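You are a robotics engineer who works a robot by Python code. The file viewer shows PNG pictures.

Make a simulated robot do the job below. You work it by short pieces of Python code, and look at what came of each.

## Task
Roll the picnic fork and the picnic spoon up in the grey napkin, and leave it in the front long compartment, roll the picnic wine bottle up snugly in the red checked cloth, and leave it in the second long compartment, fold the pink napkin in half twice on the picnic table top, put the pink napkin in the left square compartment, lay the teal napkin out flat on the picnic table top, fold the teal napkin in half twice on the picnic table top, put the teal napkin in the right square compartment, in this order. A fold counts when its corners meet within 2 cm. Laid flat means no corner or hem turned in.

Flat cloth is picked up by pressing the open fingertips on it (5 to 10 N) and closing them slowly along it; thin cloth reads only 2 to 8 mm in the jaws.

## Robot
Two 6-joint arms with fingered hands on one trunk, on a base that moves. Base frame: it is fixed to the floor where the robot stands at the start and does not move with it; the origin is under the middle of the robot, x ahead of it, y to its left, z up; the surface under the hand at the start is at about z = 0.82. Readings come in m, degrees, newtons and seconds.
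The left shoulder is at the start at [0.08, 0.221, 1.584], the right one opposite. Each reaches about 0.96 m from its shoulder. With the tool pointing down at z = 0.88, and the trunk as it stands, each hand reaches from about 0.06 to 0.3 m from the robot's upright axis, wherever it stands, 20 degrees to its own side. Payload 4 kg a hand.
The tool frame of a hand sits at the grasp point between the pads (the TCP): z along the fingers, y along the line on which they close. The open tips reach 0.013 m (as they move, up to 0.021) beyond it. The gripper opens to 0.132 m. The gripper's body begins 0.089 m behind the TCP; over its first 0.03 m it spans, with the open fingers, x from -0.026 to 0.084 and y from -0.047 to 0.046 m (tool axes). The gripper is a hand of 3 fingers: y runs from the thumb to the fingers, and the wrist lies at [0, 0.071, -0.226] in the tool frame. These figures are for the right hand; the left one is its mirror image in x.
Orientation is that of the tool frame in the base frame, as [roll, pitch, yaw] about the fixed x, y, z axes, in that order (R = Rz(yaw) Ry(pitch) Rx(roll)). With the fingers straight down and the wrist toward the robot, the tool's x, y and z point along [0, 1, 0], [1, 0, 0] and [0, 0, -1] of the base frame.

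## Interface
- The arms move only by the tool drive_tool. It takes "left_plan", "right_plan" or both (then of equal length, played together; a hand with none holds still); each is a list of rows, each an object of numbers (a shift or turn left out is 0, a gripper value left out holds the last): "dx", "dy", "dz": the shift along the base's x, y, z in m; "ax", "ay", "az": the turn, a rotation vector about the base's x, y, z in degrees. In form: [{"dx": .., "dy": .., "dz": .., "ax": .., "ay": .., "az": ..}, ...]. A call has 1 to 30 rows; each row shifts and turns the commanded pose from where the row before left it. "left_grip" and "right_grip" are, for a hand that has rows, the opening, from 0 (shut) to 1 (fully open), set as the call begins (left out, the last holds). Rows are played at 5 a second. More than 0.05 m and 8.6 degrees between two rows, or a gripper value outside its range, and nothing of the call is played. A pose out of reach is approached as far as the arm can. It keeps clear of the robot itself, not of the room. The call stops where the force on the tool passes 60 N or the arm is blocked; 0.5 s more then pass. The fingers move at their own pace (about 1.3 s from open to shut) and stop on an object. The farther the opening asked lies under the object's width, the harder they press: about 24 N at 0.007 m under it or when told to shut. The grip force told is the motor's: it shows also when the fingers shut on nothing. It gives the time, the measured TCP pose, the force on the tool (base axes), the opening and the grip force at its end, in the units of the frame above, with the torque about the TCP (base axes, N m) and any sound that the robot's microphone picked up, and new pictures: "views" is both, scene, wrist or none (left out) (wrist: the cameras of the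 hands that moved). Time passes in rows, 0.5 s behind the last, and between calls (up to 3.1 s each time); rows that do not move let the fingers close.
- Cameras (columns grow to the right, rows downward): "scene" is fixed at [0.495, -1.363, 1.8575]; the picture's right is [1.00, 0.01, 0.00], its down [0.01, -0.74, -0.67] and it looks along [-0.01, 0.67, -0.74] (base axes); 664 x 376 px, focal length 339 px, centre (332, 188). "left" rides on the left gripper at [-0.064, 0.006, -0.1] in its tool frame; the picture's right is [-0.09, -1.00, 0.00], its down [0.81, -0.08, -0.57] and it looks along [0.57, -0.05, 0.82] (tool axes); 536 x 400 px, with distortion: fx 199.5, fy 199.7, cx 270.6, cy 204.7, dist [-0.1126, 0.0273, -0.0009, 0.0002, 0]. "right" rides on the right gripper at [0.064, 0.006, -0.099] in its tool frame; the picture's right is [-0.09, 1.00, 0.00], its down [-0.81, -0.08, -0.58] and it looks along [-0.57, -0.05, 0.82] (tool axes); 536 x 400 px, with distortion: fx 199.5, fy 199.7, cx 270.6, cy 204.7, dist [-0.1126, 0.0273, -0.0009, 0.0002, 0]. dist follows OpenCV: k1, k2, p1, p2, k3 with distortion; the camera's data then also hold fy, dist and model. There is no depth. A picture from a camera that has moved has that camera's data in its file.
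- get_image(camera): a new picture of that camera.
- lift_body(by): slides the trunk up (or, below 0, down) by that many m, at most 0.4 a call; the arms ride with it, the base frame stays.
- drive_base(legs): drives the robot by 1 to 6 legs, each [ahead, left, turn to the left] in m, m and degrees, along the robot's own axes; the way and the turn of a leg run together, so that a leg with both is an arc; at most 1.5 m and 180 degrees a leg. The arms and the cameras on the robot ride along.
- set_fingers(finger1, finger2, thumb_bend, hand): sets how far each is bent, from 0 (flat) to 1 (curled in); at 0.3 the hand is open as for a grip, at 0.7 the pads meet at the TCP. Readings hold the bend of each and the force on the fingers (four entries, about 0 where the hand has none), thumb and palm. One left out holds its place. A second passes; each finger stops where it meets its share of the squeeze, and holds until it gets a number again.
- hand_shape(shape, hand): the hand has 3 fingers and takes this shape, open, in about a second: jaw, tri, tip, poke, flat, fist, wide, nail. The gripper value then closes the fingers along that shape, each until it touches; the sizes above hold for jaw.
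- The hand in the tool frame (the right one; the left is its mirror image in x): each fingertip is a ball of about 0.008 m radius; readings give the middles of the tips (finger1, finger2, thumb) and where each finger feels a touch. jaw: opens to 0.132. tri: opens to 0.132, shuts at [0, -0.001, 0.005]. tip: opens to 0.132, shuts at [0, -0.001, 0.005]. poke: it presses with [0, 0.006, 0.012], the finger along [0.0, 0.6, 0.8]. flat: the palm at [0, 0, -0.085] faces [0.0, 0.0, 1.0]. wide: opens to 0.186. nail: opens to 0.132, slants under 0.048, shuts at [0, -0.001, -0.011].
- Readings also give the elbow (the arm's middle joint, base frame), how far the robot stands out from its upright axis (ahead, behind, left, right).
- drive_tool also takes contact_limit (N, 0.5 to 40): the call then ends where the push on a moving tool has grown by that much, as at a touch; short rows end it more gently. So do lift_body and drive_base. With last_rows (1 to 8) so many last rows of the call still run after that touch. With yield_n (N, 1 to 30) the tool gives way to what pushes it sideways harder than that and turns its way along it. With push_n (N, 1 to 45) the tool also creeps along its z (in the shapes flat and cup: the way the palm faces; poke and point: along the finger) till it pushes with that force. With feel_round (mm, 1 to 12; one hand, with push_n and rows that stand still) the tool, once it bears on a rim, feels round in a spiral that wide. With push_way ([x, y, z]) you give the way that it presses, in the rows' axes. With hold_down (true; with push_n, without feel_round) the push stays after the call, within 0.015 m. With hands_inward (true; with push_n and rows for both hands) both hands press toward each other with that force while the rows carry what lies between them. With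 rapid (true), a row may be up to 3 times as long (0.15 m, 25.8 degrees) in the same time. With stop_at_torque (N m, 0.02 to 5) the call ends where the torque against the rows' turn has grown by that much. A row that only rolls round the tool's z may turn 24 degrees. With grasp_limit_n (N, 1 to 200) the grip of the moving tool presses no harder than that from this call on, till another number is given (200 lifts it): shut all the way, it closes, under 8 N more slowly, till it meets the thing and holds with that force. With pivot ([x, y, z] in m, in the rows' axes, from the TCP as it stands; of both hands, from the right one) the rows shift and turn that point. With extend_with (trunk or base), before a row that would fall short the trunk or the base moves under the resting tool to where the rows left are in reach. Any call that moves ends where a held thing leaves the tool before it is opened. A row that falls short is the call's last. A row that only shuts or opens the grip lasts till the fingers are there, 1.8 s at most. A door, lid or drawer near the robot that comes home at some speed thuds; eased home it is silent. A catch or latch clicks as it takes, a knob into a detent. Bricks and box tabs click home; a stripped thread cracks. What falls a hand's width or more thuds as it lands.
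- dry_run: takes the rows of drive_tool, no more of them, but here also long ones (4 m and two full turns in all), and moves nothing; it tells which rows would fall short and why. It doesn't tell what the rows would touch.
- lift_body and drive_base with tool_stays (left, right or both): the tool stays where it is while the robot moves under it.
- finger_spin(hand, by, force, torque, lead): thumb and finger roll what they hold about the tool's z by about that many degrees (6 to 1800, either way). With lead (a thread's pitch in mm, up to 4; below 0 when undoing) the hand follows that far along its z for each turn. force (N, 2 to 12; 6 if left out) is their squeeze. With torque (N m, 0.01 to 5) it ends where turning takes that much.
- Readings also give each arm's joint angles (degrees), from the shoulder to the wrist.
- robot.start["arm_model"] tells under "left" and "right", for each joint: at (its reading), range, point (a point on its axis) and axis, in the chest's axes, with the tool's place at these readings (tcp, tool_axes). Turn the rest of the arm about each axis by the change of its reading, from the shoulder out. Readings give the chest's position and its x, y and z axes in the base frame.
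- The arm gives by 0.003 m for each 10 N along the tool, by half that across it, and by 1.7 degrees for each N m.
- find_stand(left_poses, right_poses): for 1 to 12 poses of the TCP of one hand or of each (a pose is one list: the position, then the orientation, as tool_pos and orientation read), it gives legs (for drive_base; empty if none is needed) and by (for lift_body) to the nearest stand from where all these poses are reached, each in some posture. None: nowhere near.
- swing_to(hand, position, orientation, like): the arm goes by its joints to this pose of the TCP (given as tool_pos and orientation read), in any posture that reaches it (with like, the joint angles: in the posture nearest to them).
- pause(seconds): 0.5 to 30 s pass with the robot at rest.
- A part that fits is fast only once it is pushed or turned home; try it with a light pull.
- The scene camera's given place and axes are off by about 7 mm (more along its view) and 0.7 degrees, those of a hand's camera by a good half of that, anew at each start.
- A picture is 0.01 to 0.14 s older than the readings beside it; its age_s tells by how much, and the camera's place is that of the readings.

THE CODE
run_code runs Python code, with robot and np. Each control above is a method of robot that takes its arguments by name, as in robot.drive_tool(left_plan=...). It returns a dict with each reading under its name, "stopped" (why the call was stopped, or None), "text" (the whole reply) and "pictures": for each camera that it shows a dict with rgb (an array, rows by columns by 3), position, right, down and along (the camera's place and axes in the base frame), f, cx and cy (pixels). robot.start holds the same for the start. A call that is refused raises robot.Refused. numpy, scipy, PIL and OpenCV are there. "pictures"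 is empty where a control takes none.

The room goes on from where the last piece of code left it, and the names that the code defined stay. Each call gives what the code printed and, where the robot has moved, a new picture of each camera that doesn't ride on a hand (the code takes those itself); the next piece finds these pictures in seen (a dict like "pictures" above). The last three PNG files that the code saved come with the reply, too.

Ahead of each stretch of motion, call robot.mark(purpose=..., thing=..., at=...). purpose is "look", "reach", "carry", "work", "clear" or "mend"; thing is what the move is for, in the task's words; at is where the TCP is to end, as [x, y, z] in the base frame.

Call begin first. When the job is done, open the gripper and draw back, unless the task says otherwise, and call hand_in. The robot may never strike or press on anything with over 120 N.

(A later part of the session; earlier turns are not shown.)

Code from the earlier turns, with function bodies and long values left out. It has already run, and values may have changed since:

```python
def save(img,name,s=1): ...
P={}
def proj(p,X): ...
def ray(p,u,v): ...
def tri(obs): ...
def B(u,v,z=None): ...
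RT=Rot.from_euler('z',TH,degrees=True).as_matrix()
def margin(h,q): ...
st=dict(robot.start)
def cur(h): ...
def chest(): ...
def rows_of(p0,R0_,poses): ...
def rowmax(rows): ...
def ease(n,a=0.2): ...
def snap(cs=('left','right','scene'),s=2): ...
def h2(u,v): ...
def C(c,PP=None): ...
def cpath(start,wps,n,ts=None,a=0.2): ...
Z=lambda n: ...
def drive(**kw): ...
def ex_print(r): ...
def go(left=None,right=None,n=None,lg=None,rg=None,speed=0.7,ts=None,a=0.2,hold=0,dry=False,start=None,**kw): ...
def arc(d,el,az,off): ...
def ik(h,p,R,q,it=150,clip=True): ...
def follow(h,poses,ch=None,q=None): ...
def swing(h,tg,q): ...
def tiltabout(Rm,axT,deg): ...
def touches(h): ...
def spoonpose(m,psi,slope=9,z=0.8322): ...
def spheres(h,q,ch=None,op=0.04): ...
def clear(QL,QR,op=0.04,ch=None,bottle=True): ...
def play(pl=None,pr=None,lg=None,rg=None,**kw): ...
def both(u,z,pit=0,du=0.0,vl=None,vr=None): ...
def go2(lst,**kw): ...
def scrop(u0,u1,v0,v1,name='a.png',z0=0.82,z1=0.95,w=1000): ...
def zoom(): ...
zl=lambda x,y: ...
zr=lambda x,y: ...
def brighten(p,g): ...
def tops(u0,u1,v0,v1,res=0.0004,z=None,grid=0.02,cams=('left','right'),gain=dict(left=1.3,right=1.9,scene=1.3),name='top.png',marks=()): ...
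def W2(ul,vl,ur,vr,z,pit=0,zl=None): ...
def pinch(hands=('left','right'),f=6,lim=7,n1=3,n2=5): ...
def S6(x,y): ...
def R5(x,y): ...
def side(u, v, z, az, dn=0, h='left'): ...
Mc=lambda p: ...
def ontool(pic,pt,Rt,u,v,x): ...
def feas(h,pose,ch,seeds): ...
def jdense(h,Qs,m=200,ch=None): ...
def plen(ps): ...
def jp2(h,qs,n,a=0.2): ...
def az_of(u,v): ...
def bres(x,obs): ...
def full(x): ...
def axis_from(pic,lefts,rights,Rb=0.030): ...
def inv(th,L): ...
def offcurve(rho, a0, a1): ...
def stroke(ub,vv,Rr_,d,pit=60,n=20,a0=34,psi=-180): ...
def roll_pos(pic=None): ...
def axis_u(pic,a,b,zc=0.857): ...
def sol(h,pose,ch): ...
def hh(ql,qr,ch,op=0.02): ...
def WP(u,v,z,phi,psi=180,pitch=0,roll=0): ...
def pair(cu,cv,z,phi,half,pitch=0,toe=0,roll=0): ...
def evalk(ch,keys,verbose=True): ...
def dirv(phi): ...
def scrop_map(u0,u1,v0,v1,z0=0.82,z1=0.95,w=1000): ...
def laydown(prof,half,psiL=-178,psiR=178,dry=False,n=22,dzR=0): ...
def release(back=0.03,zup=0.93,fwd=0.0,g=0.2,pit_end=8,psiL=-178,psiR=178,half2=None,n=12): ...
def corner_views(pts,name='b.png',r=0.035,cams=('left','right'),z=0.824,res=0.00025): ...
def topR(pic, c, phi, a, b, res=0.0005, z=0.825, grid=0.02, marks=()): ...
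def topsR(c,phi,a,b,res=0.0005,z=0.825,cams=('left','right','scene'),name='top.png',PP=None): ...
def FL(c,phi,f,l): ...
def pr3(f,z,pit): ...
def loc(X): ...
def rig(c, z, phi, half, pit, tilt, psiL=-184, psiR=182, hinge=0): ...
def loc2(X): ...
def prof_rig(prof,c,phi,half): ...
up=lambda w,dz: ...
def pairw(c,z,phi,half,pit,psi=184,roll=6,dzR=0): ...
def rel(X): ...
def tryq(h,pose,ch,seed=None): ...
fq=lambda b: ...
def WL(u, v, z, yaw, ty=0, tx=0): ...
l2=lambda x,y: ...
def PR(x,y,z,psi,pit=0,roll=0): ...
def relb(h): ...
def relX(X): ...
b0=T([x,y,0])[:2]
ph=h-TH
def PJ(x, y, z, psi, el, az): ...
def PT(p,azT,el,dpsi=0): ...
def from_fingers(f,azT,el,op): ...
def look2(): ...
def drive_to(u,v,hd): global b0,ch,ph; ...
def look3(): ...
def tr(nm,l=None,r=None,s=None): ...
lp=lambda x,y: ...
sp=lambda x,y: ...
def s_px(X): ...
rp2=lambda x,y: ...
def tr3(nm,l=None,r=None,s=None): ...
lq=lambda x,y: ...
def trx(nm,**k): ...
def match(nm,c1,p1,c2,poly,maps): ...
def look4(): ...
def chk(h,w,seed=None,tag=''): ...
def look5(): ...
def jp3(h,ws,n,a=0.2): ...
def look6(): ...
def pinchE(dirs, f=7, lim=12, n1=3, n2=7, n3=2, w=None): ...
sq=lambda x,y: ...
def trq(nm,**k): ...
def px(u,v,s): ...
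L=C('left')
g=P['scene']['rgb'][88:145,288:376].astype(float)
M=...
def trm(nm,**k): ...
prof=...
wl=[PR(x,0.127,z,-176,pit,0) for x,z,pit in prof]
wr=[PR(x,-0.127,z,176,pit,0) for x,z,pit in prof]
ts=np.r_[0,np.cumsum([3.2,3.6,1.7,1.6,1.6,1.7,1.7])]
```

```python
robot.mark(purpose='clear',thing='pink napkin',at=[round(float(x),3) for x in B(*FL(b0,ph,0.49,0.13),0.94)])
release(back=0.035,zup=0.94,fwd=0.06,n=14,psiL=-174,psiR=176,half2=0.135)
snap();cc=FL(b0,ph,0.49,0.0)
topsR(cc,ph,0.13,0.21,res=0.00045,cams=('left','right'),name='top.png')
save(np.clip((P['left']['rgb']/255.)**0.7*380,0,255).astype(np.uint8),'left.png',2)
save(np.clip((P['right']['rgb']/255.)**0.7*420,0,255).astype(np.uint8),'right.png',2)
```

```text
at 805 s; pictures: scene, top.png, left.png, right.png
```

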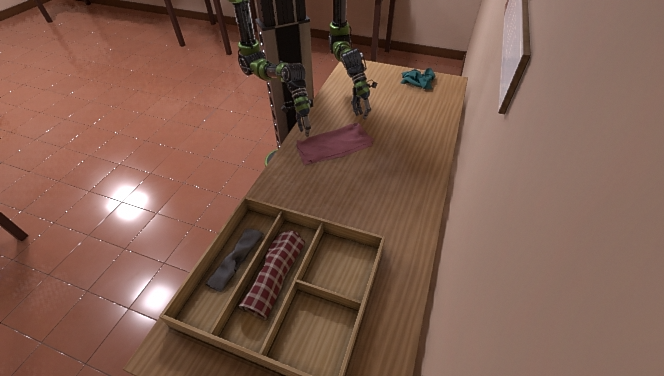

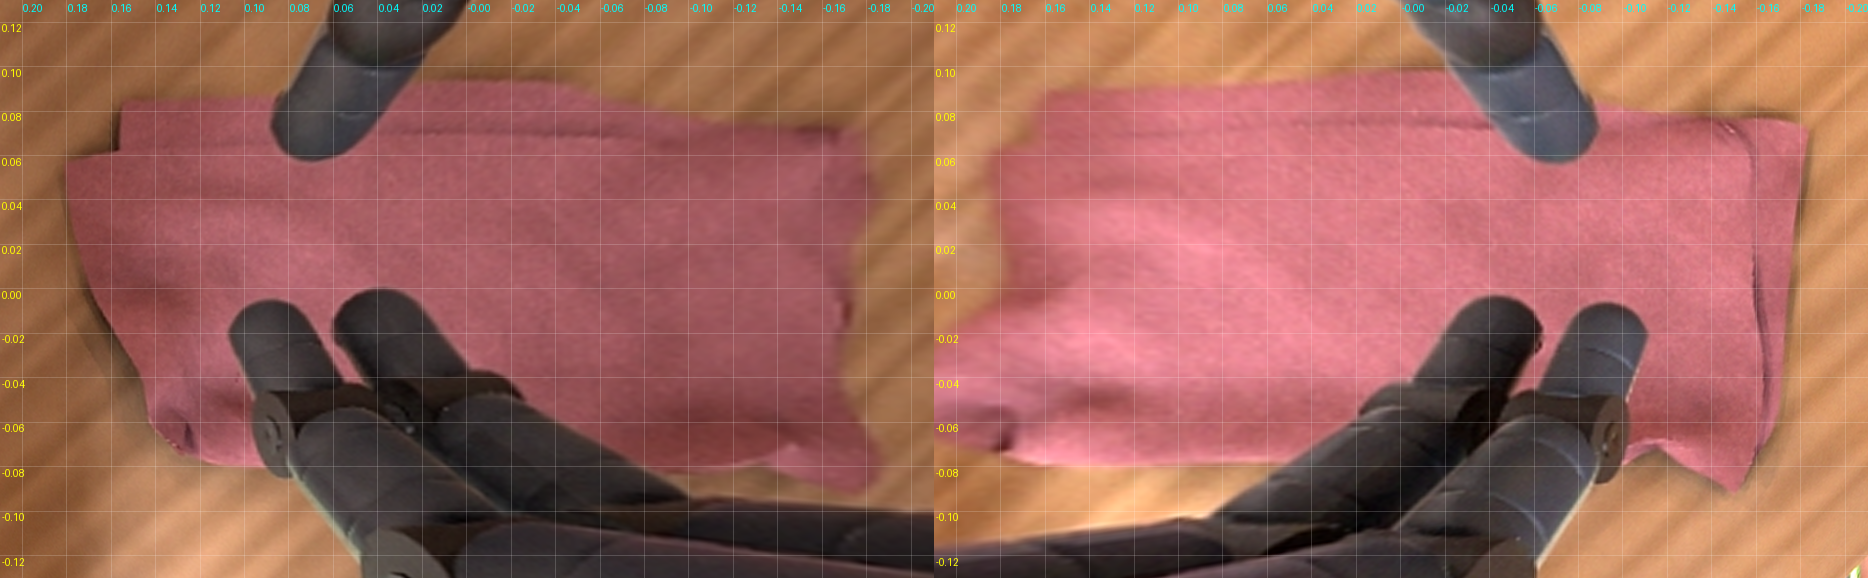

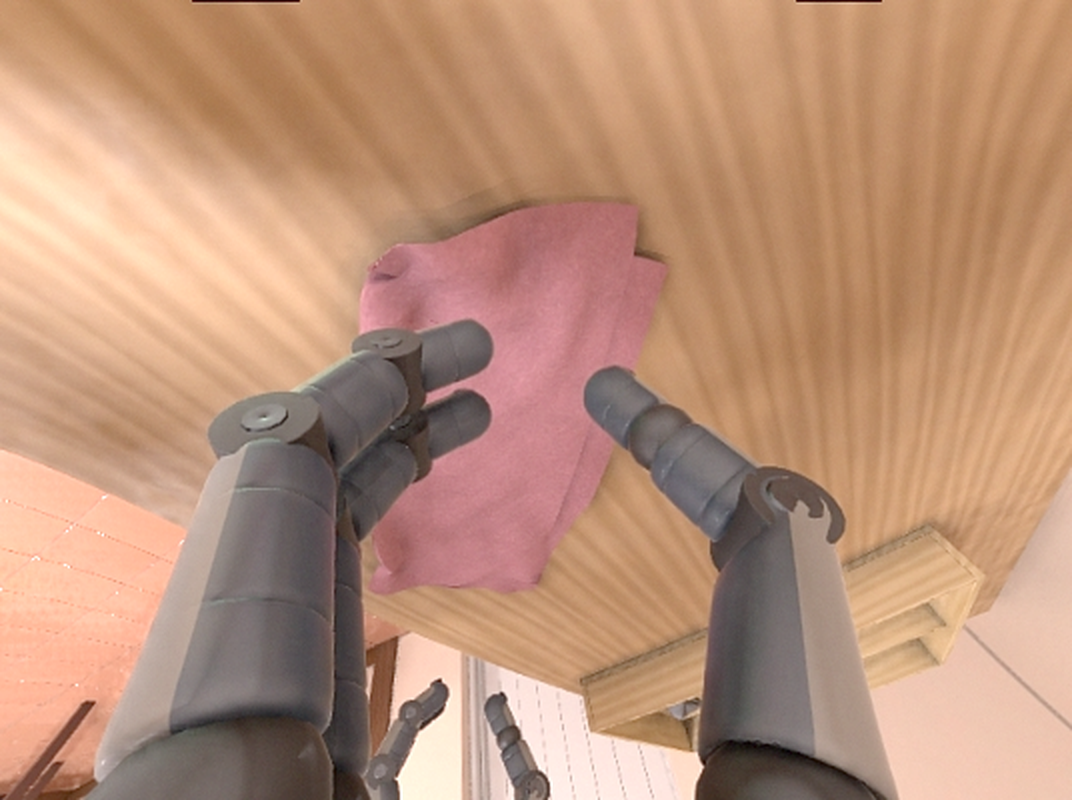

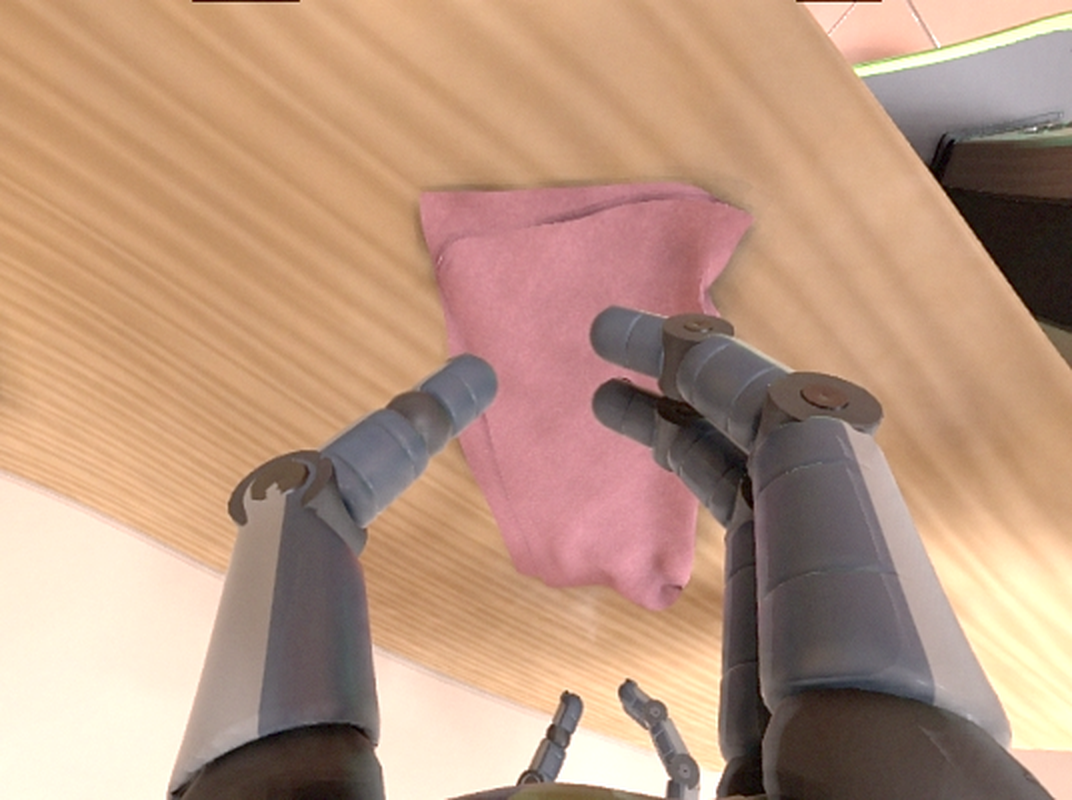

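```python
def tipat(h,x,y,z,psi,pit,roll=0,tip=2,g=None):
    # pose whose fingertip ball (0,1 fingers; 2 thumb) has its middle at robot (x,y,z)
    p,R=PR(x,y,z,psi,pit,roll);t=np.array(st[h+'_fingertips'][tip],float)
    if g is not None:t[1]=np.sign(t[1] or -1)*(0.0085+g*0.066)
    return p-R@t,R
wL=tipat('left',0.567,0.10,0.832,-176,-18);wR=tipat('right',0.545,-0.133,0.834,178,-18)
robot.mark(purpose='mend',thing='pink napkin',at=[round(float(x),3) for x in wR[0]])
go([up(wL,0.03),wL],[up(wR,0.03),wR],n=9,a=0.3)
drive(left_plan=Z(3),push_n=6,hold_down=True);print(relb('left'),st['left_force'])
Dy=RT@np.r_[-dirv(ph)[1],dirv(ph)[0],0]
def rowsv(v,n,a=0.3):
    s=np.diff(np.r_[0,ease(n,a)]);return [dict(dx=float(v[0]*k),dy=float(v[1]*k),dz=float(v[2]*k)) for k in s]
drive(right_plan=Z(3)+rowsv(-0.027*Dy,6),push_n=2.5)
print(relb('left'),relb('right'),st['left_force'],st['right_force'])
snap();topsR(cc,ph,0.13,0.21,res=0.00045,cams=('left','right'),name='top.png')
save(np.clip((P['left']['rgb']/255.)**0.7*380,0,255).astype(np.uint8),'left.png',2)
save(np.clip((P['right']['rgb']/255.)**0.7*420,0,255).astype(np.uint8),'right.png',2)
```

```text
[0.546 0.098 0.84 ] [0.8, -0.8, 5.1]
[0.547 0.1   0.843] [ 0.527 -0.156  0.841] [-1.6, 0.7, 7.4] [0.4, 1.1, 4.3]
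at 811 s; pictures: scene, top.png, left.png, right.png
```

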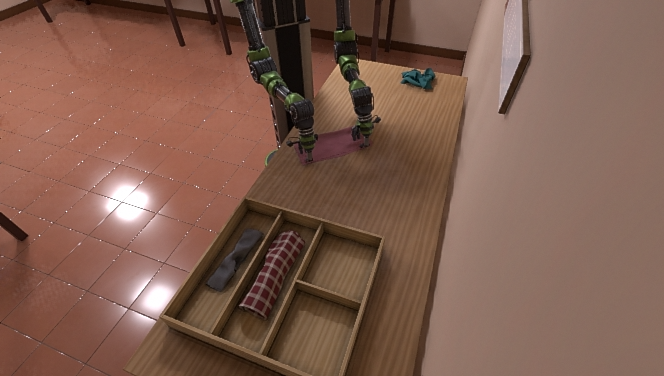

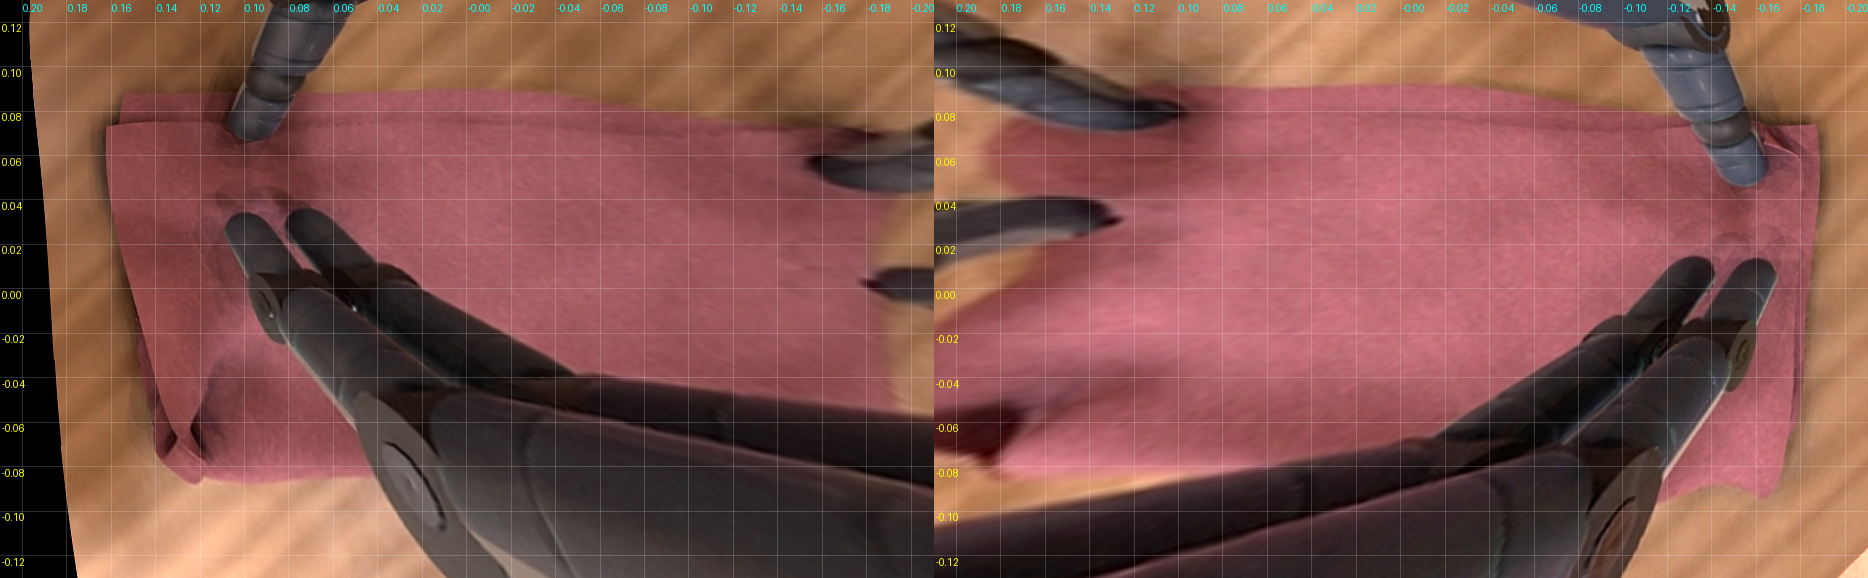

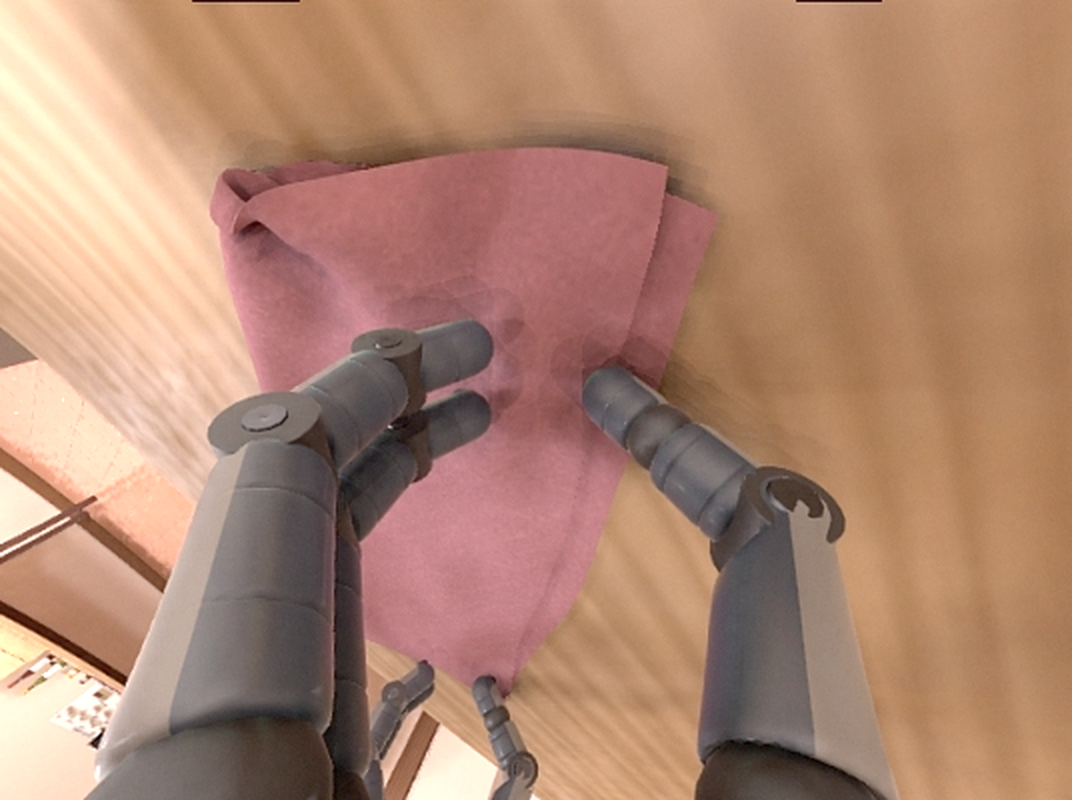

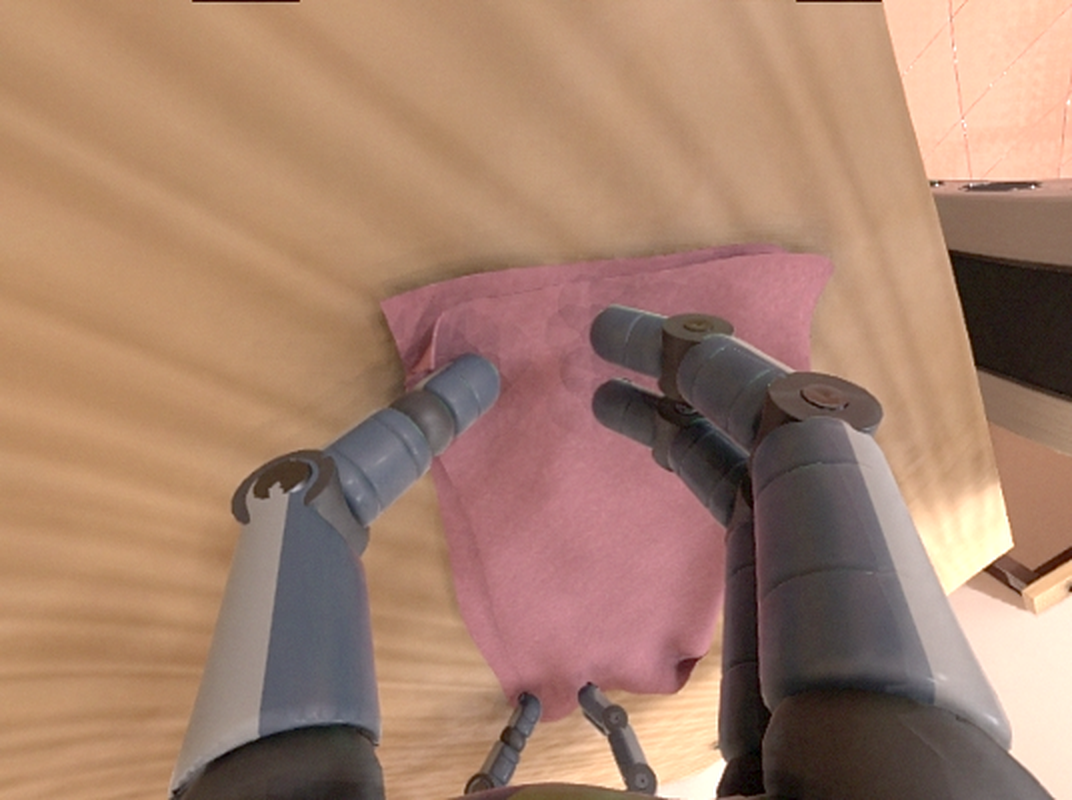

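```python
snap()
save(np.clip((P['left']['rgb'][65:150,95:215]/255.)**0.8*430,0,255).astype(np.uint8),'left.png',10)
a1=np.clip((P['right']['rgb'][135:215,180:260]/255.)**0.8*480,0,255).astype(np.uint8);a2=np.clip((P['right']['rgb'][290:370,290:370][::-1,::-1]/255.)**0.8*480,0,255).astype(np.uint8)
save(np.hstack([a1,a2]),'right.png',9)
g=P['scene']['rgb'][115:170,290:382].astype(float);save(np.clip((g-10)*2.2,0,255).astype(np.uint8),'a.png',13)
```

```text
at 811 s; pictures: left.png, right.png, a.png
```

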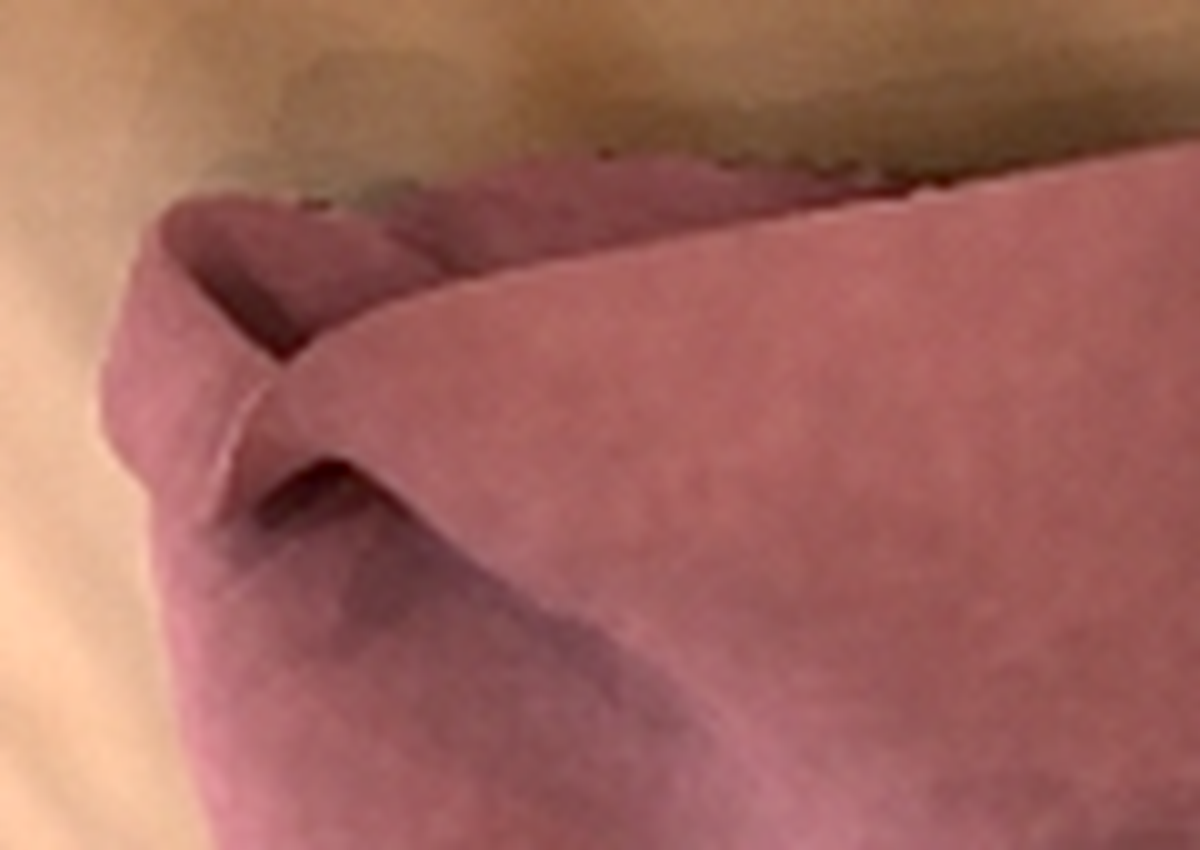

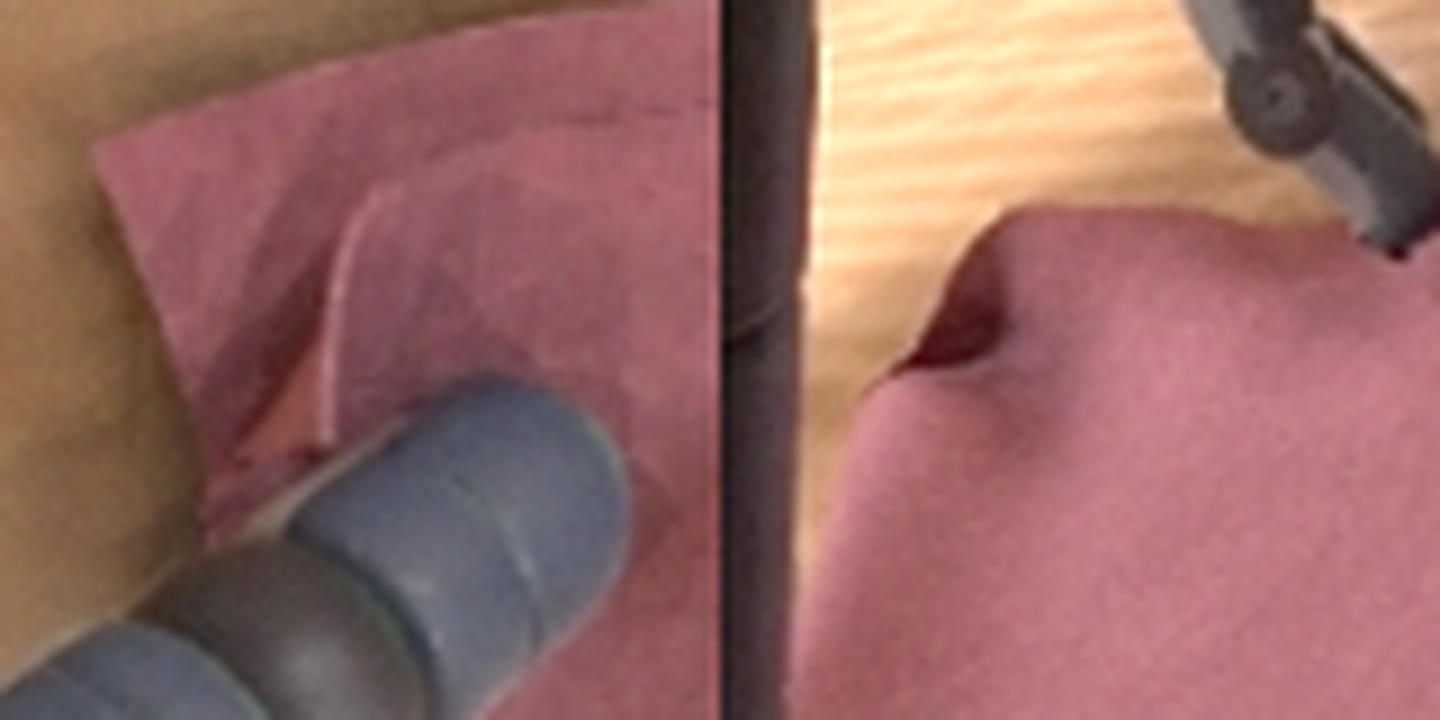

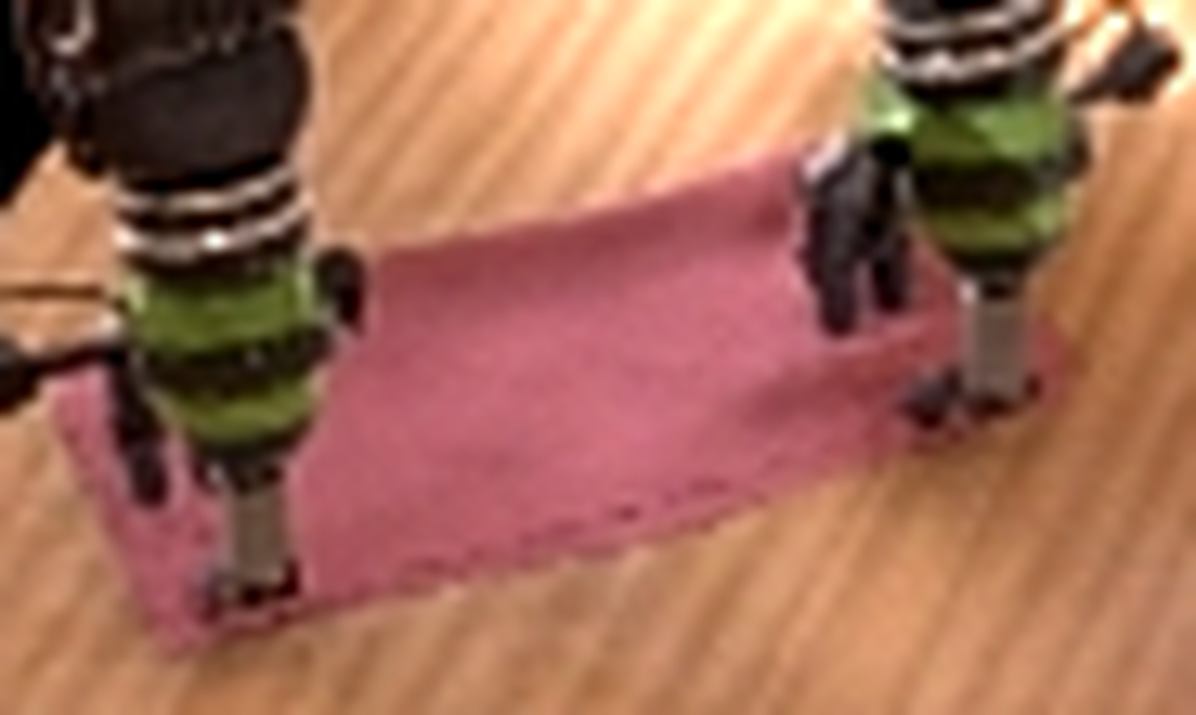

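```python
D=RT@np.r_[dirv(ph),0]
drive(right_plan=rowsv(-0.008*Dy,3),push_n=3,hold_down=True)
wL=tipat('left',0.546,0.135,0.834,-176,-18)
robot.mark(purpose='mend',thing='pink napkin',at=[round(float(x),3) for x in wL[0]])
go([up(cur('left'),0.018),up(wL,0.018),wL],None,n=7,a=0.25)
drive(left_plan=Z(3)+rowsv(0.016*D,5),push_n=2.5,hold_down=True)
print(relb('left'),relb('right'),st['left_force'],st['right_force'])
snap();topsR(cc,ph,0.13,0.21,res=0.00045,cams=('left','right'),name='top.png')
save(np.clip((P['left']['rgb']/255.)**0.7*380,0,255).astype(np.uint8),'left.png',2)
save(np.clip((P['right']['rgb']/255.)**0.7*420,0,255).astype(np.uint8),'right.png',2)
```

```text
[0.54  0.131 0.842] [ 0.526 -0.167  0.841] [-2.1, 0.3, 6.0] [-0.8, 0.4, 2.1]
at 817 s; pictures: scene, top.png, left.png, right.png
```

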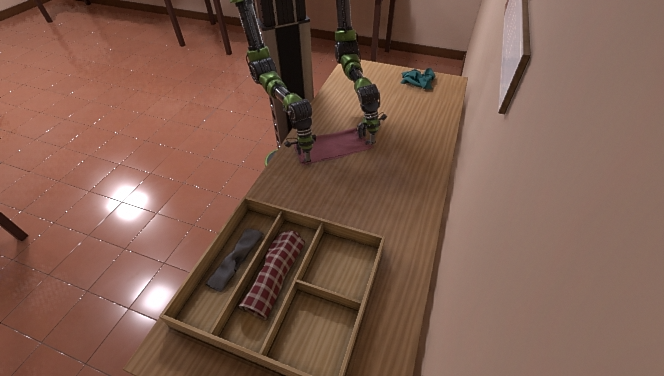

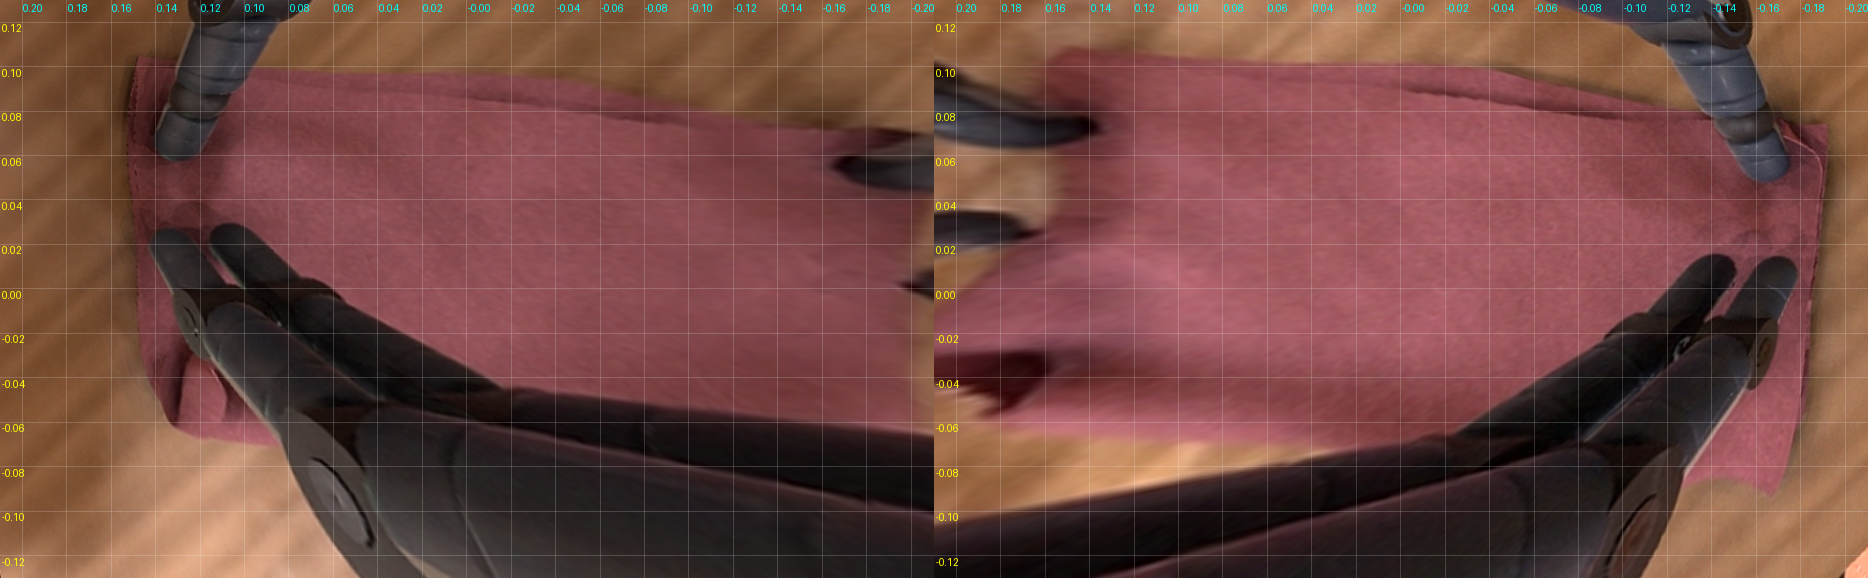

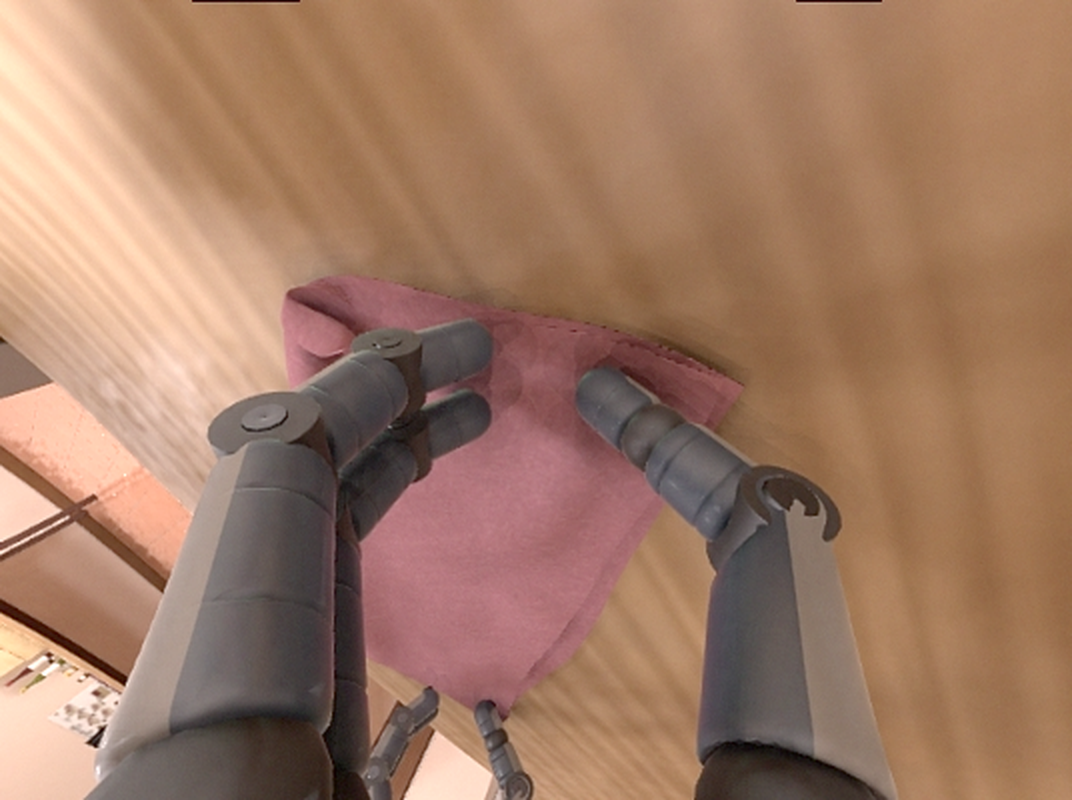

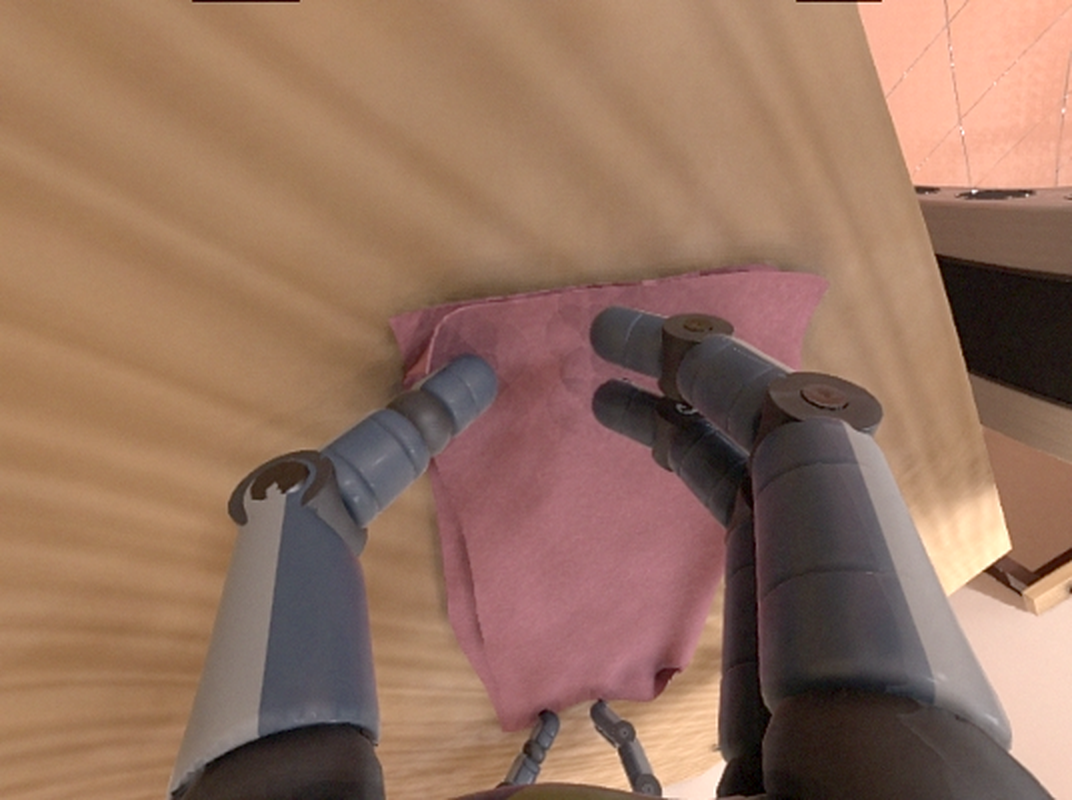

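```python
wR=tipat('right',0.541,-0.165,0.833,152,0)
R_=PR(0,0,0,152,0,0)[1];wR=(wR[0],R_)
robot.mark(purpose='mend',thing='pink napkin',at=[round(float(x),3) for x in wR[0]])
go(None,[up(cur('right'),0.008),up(wR,0.008),wR],n=8,a=0.25)
drive(right_plan=Z(3),push_n=5);print(relb('right'),st['right_force'],st['right_fingertips'])
td=-R_[:,1];td[2]=0
drive(right_plan=rowsv(td*0.011,3,0.1)+Z(5),right_grip=0.37,push_n=6)
print(relb('right'),st['right_force'],st['right_opening'])
snap();topsR(cc,ph,0.13,0.21,res=0.00045,cams=('left','right'),name='top.png')
save(np.clip((P['right']['rgb'][110:290,130:420]/255.)**0.8*480,0,255).astype(np.uint8),'right.png',4)
```

```text
[ 0.521 -0.154  0.835] [0.1, 1.5, 7.7] [[0.012, 0.0207, 0.0049], [-0.0117, 0.0213, 0.0044], [0.0002, -0.022, 0.0045]]
[ 0.532 -0.158  0.833] [-0.6, 1.8, 5.4] 0.0323
at 822 s; pictures: scene, left.png, top.png, right.png
```

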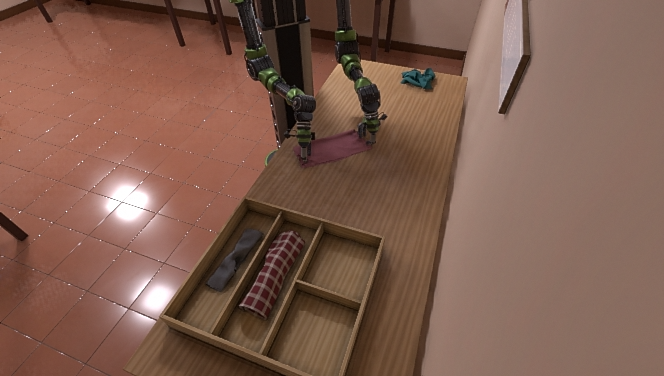

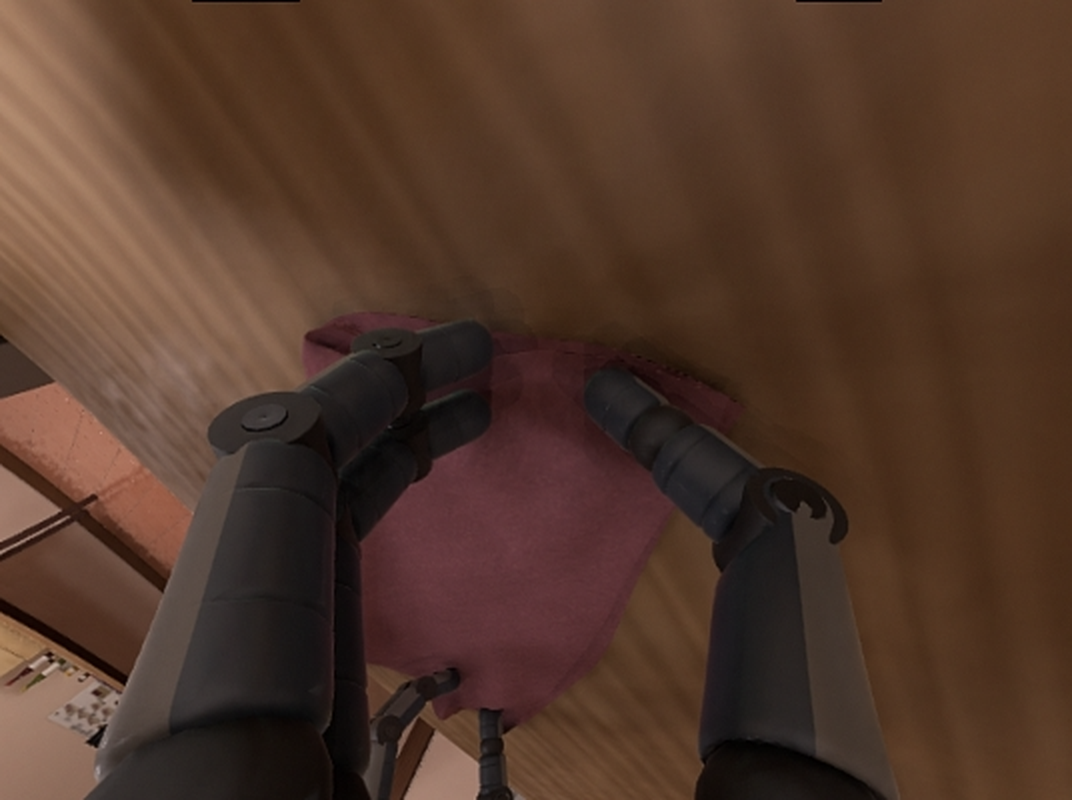

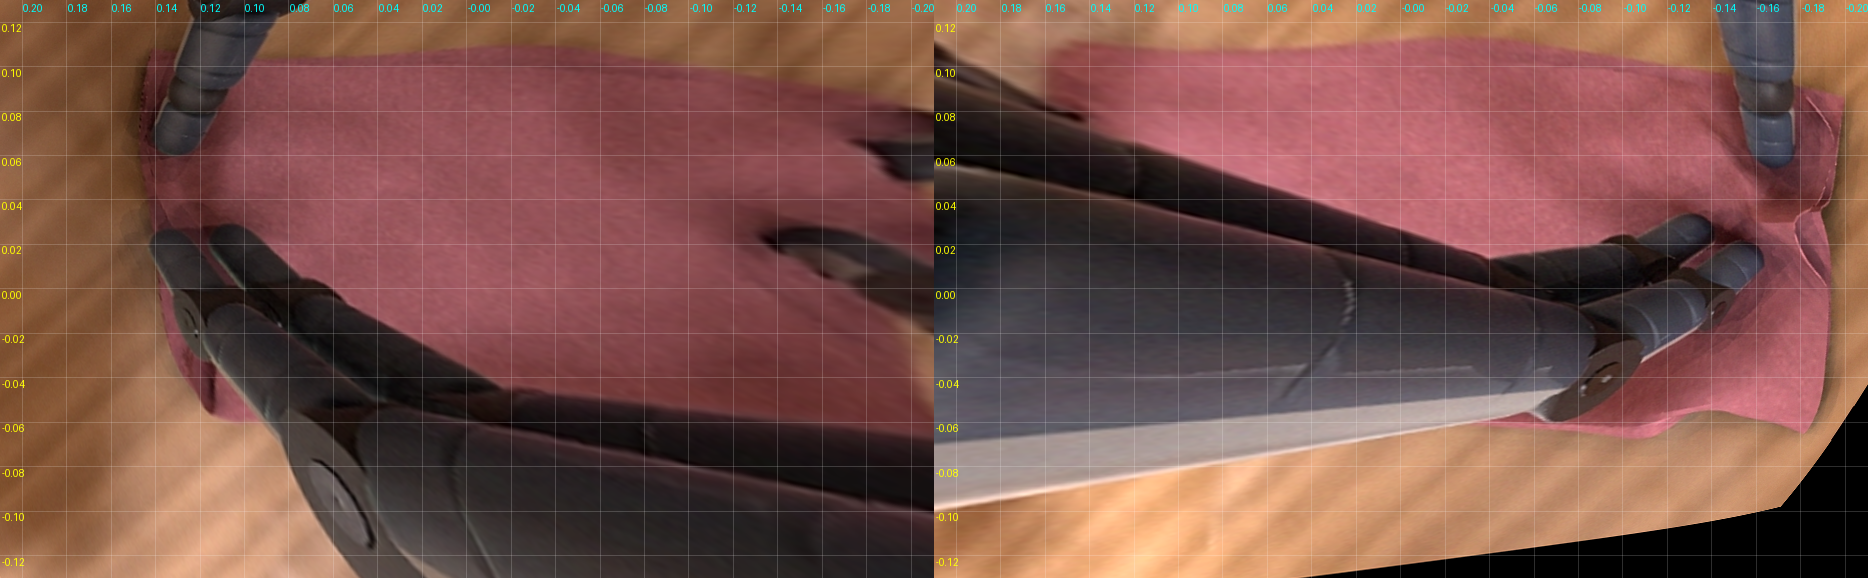

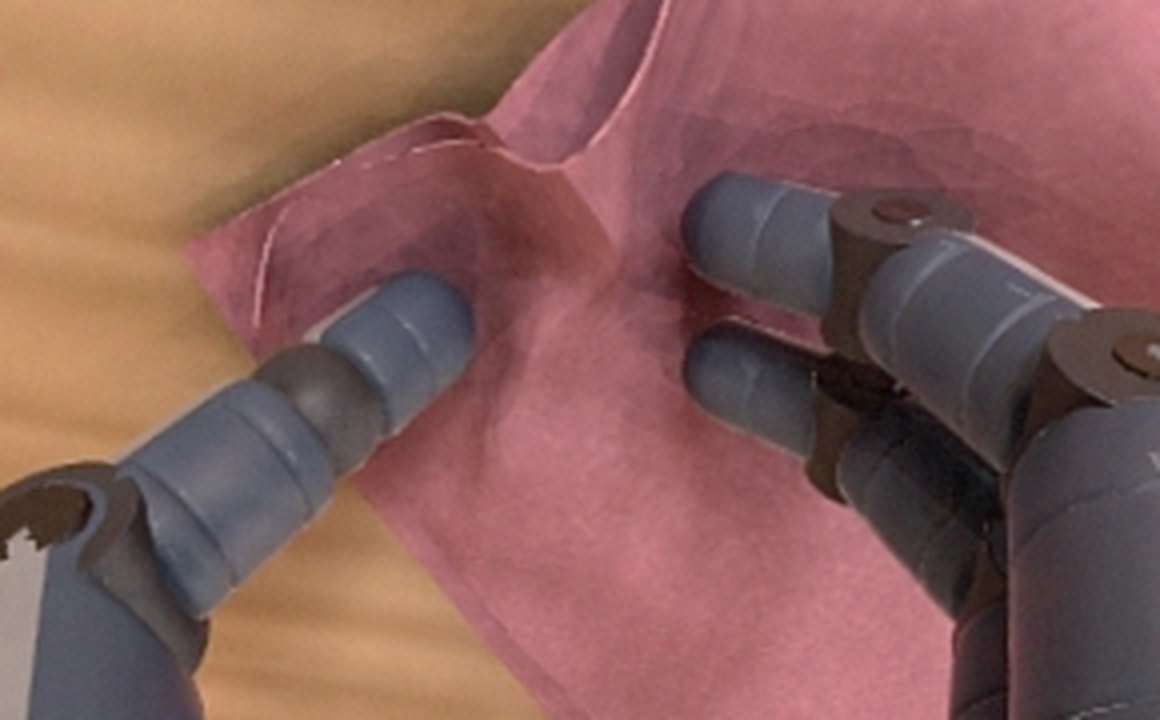

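```python
wl=[up(cur('left'),0.03),PR(0.50,0.13,0.95,-174,4,-6)];wr=[up(cur('right'),0.03),PR(0.50,-0.16,0.95,176,4,6)]
robot.mark(purpose='clear',thing='pink napkin',at=[round(float(x),3) for x in wl[-1][0]])
drive(right_plan=Z(2),right_grip=0.23)
go(wl,wr,n=10,a=0.25,lg=0.3,rg=0.3)
snap();cc=FL(b0,ph,0.51,-0.02)
topsR(cc,ph,0.13,0.21,res=0.00045,cams=('left','right'),name='top.png')
save(np.clip((P['left']['rgb'][70:320,150:400]/255.)**0.8*420,0,255).astype(np.uint8),'left.png',4)
save(np.clip((P['right']['rgb'][70:320,150:400]/255.)**0.8*480,0,255).astype(np.uint8),'right.png',4)
```

```text
at 826 s; pictures: scene, top.png, left.png, right.png
```

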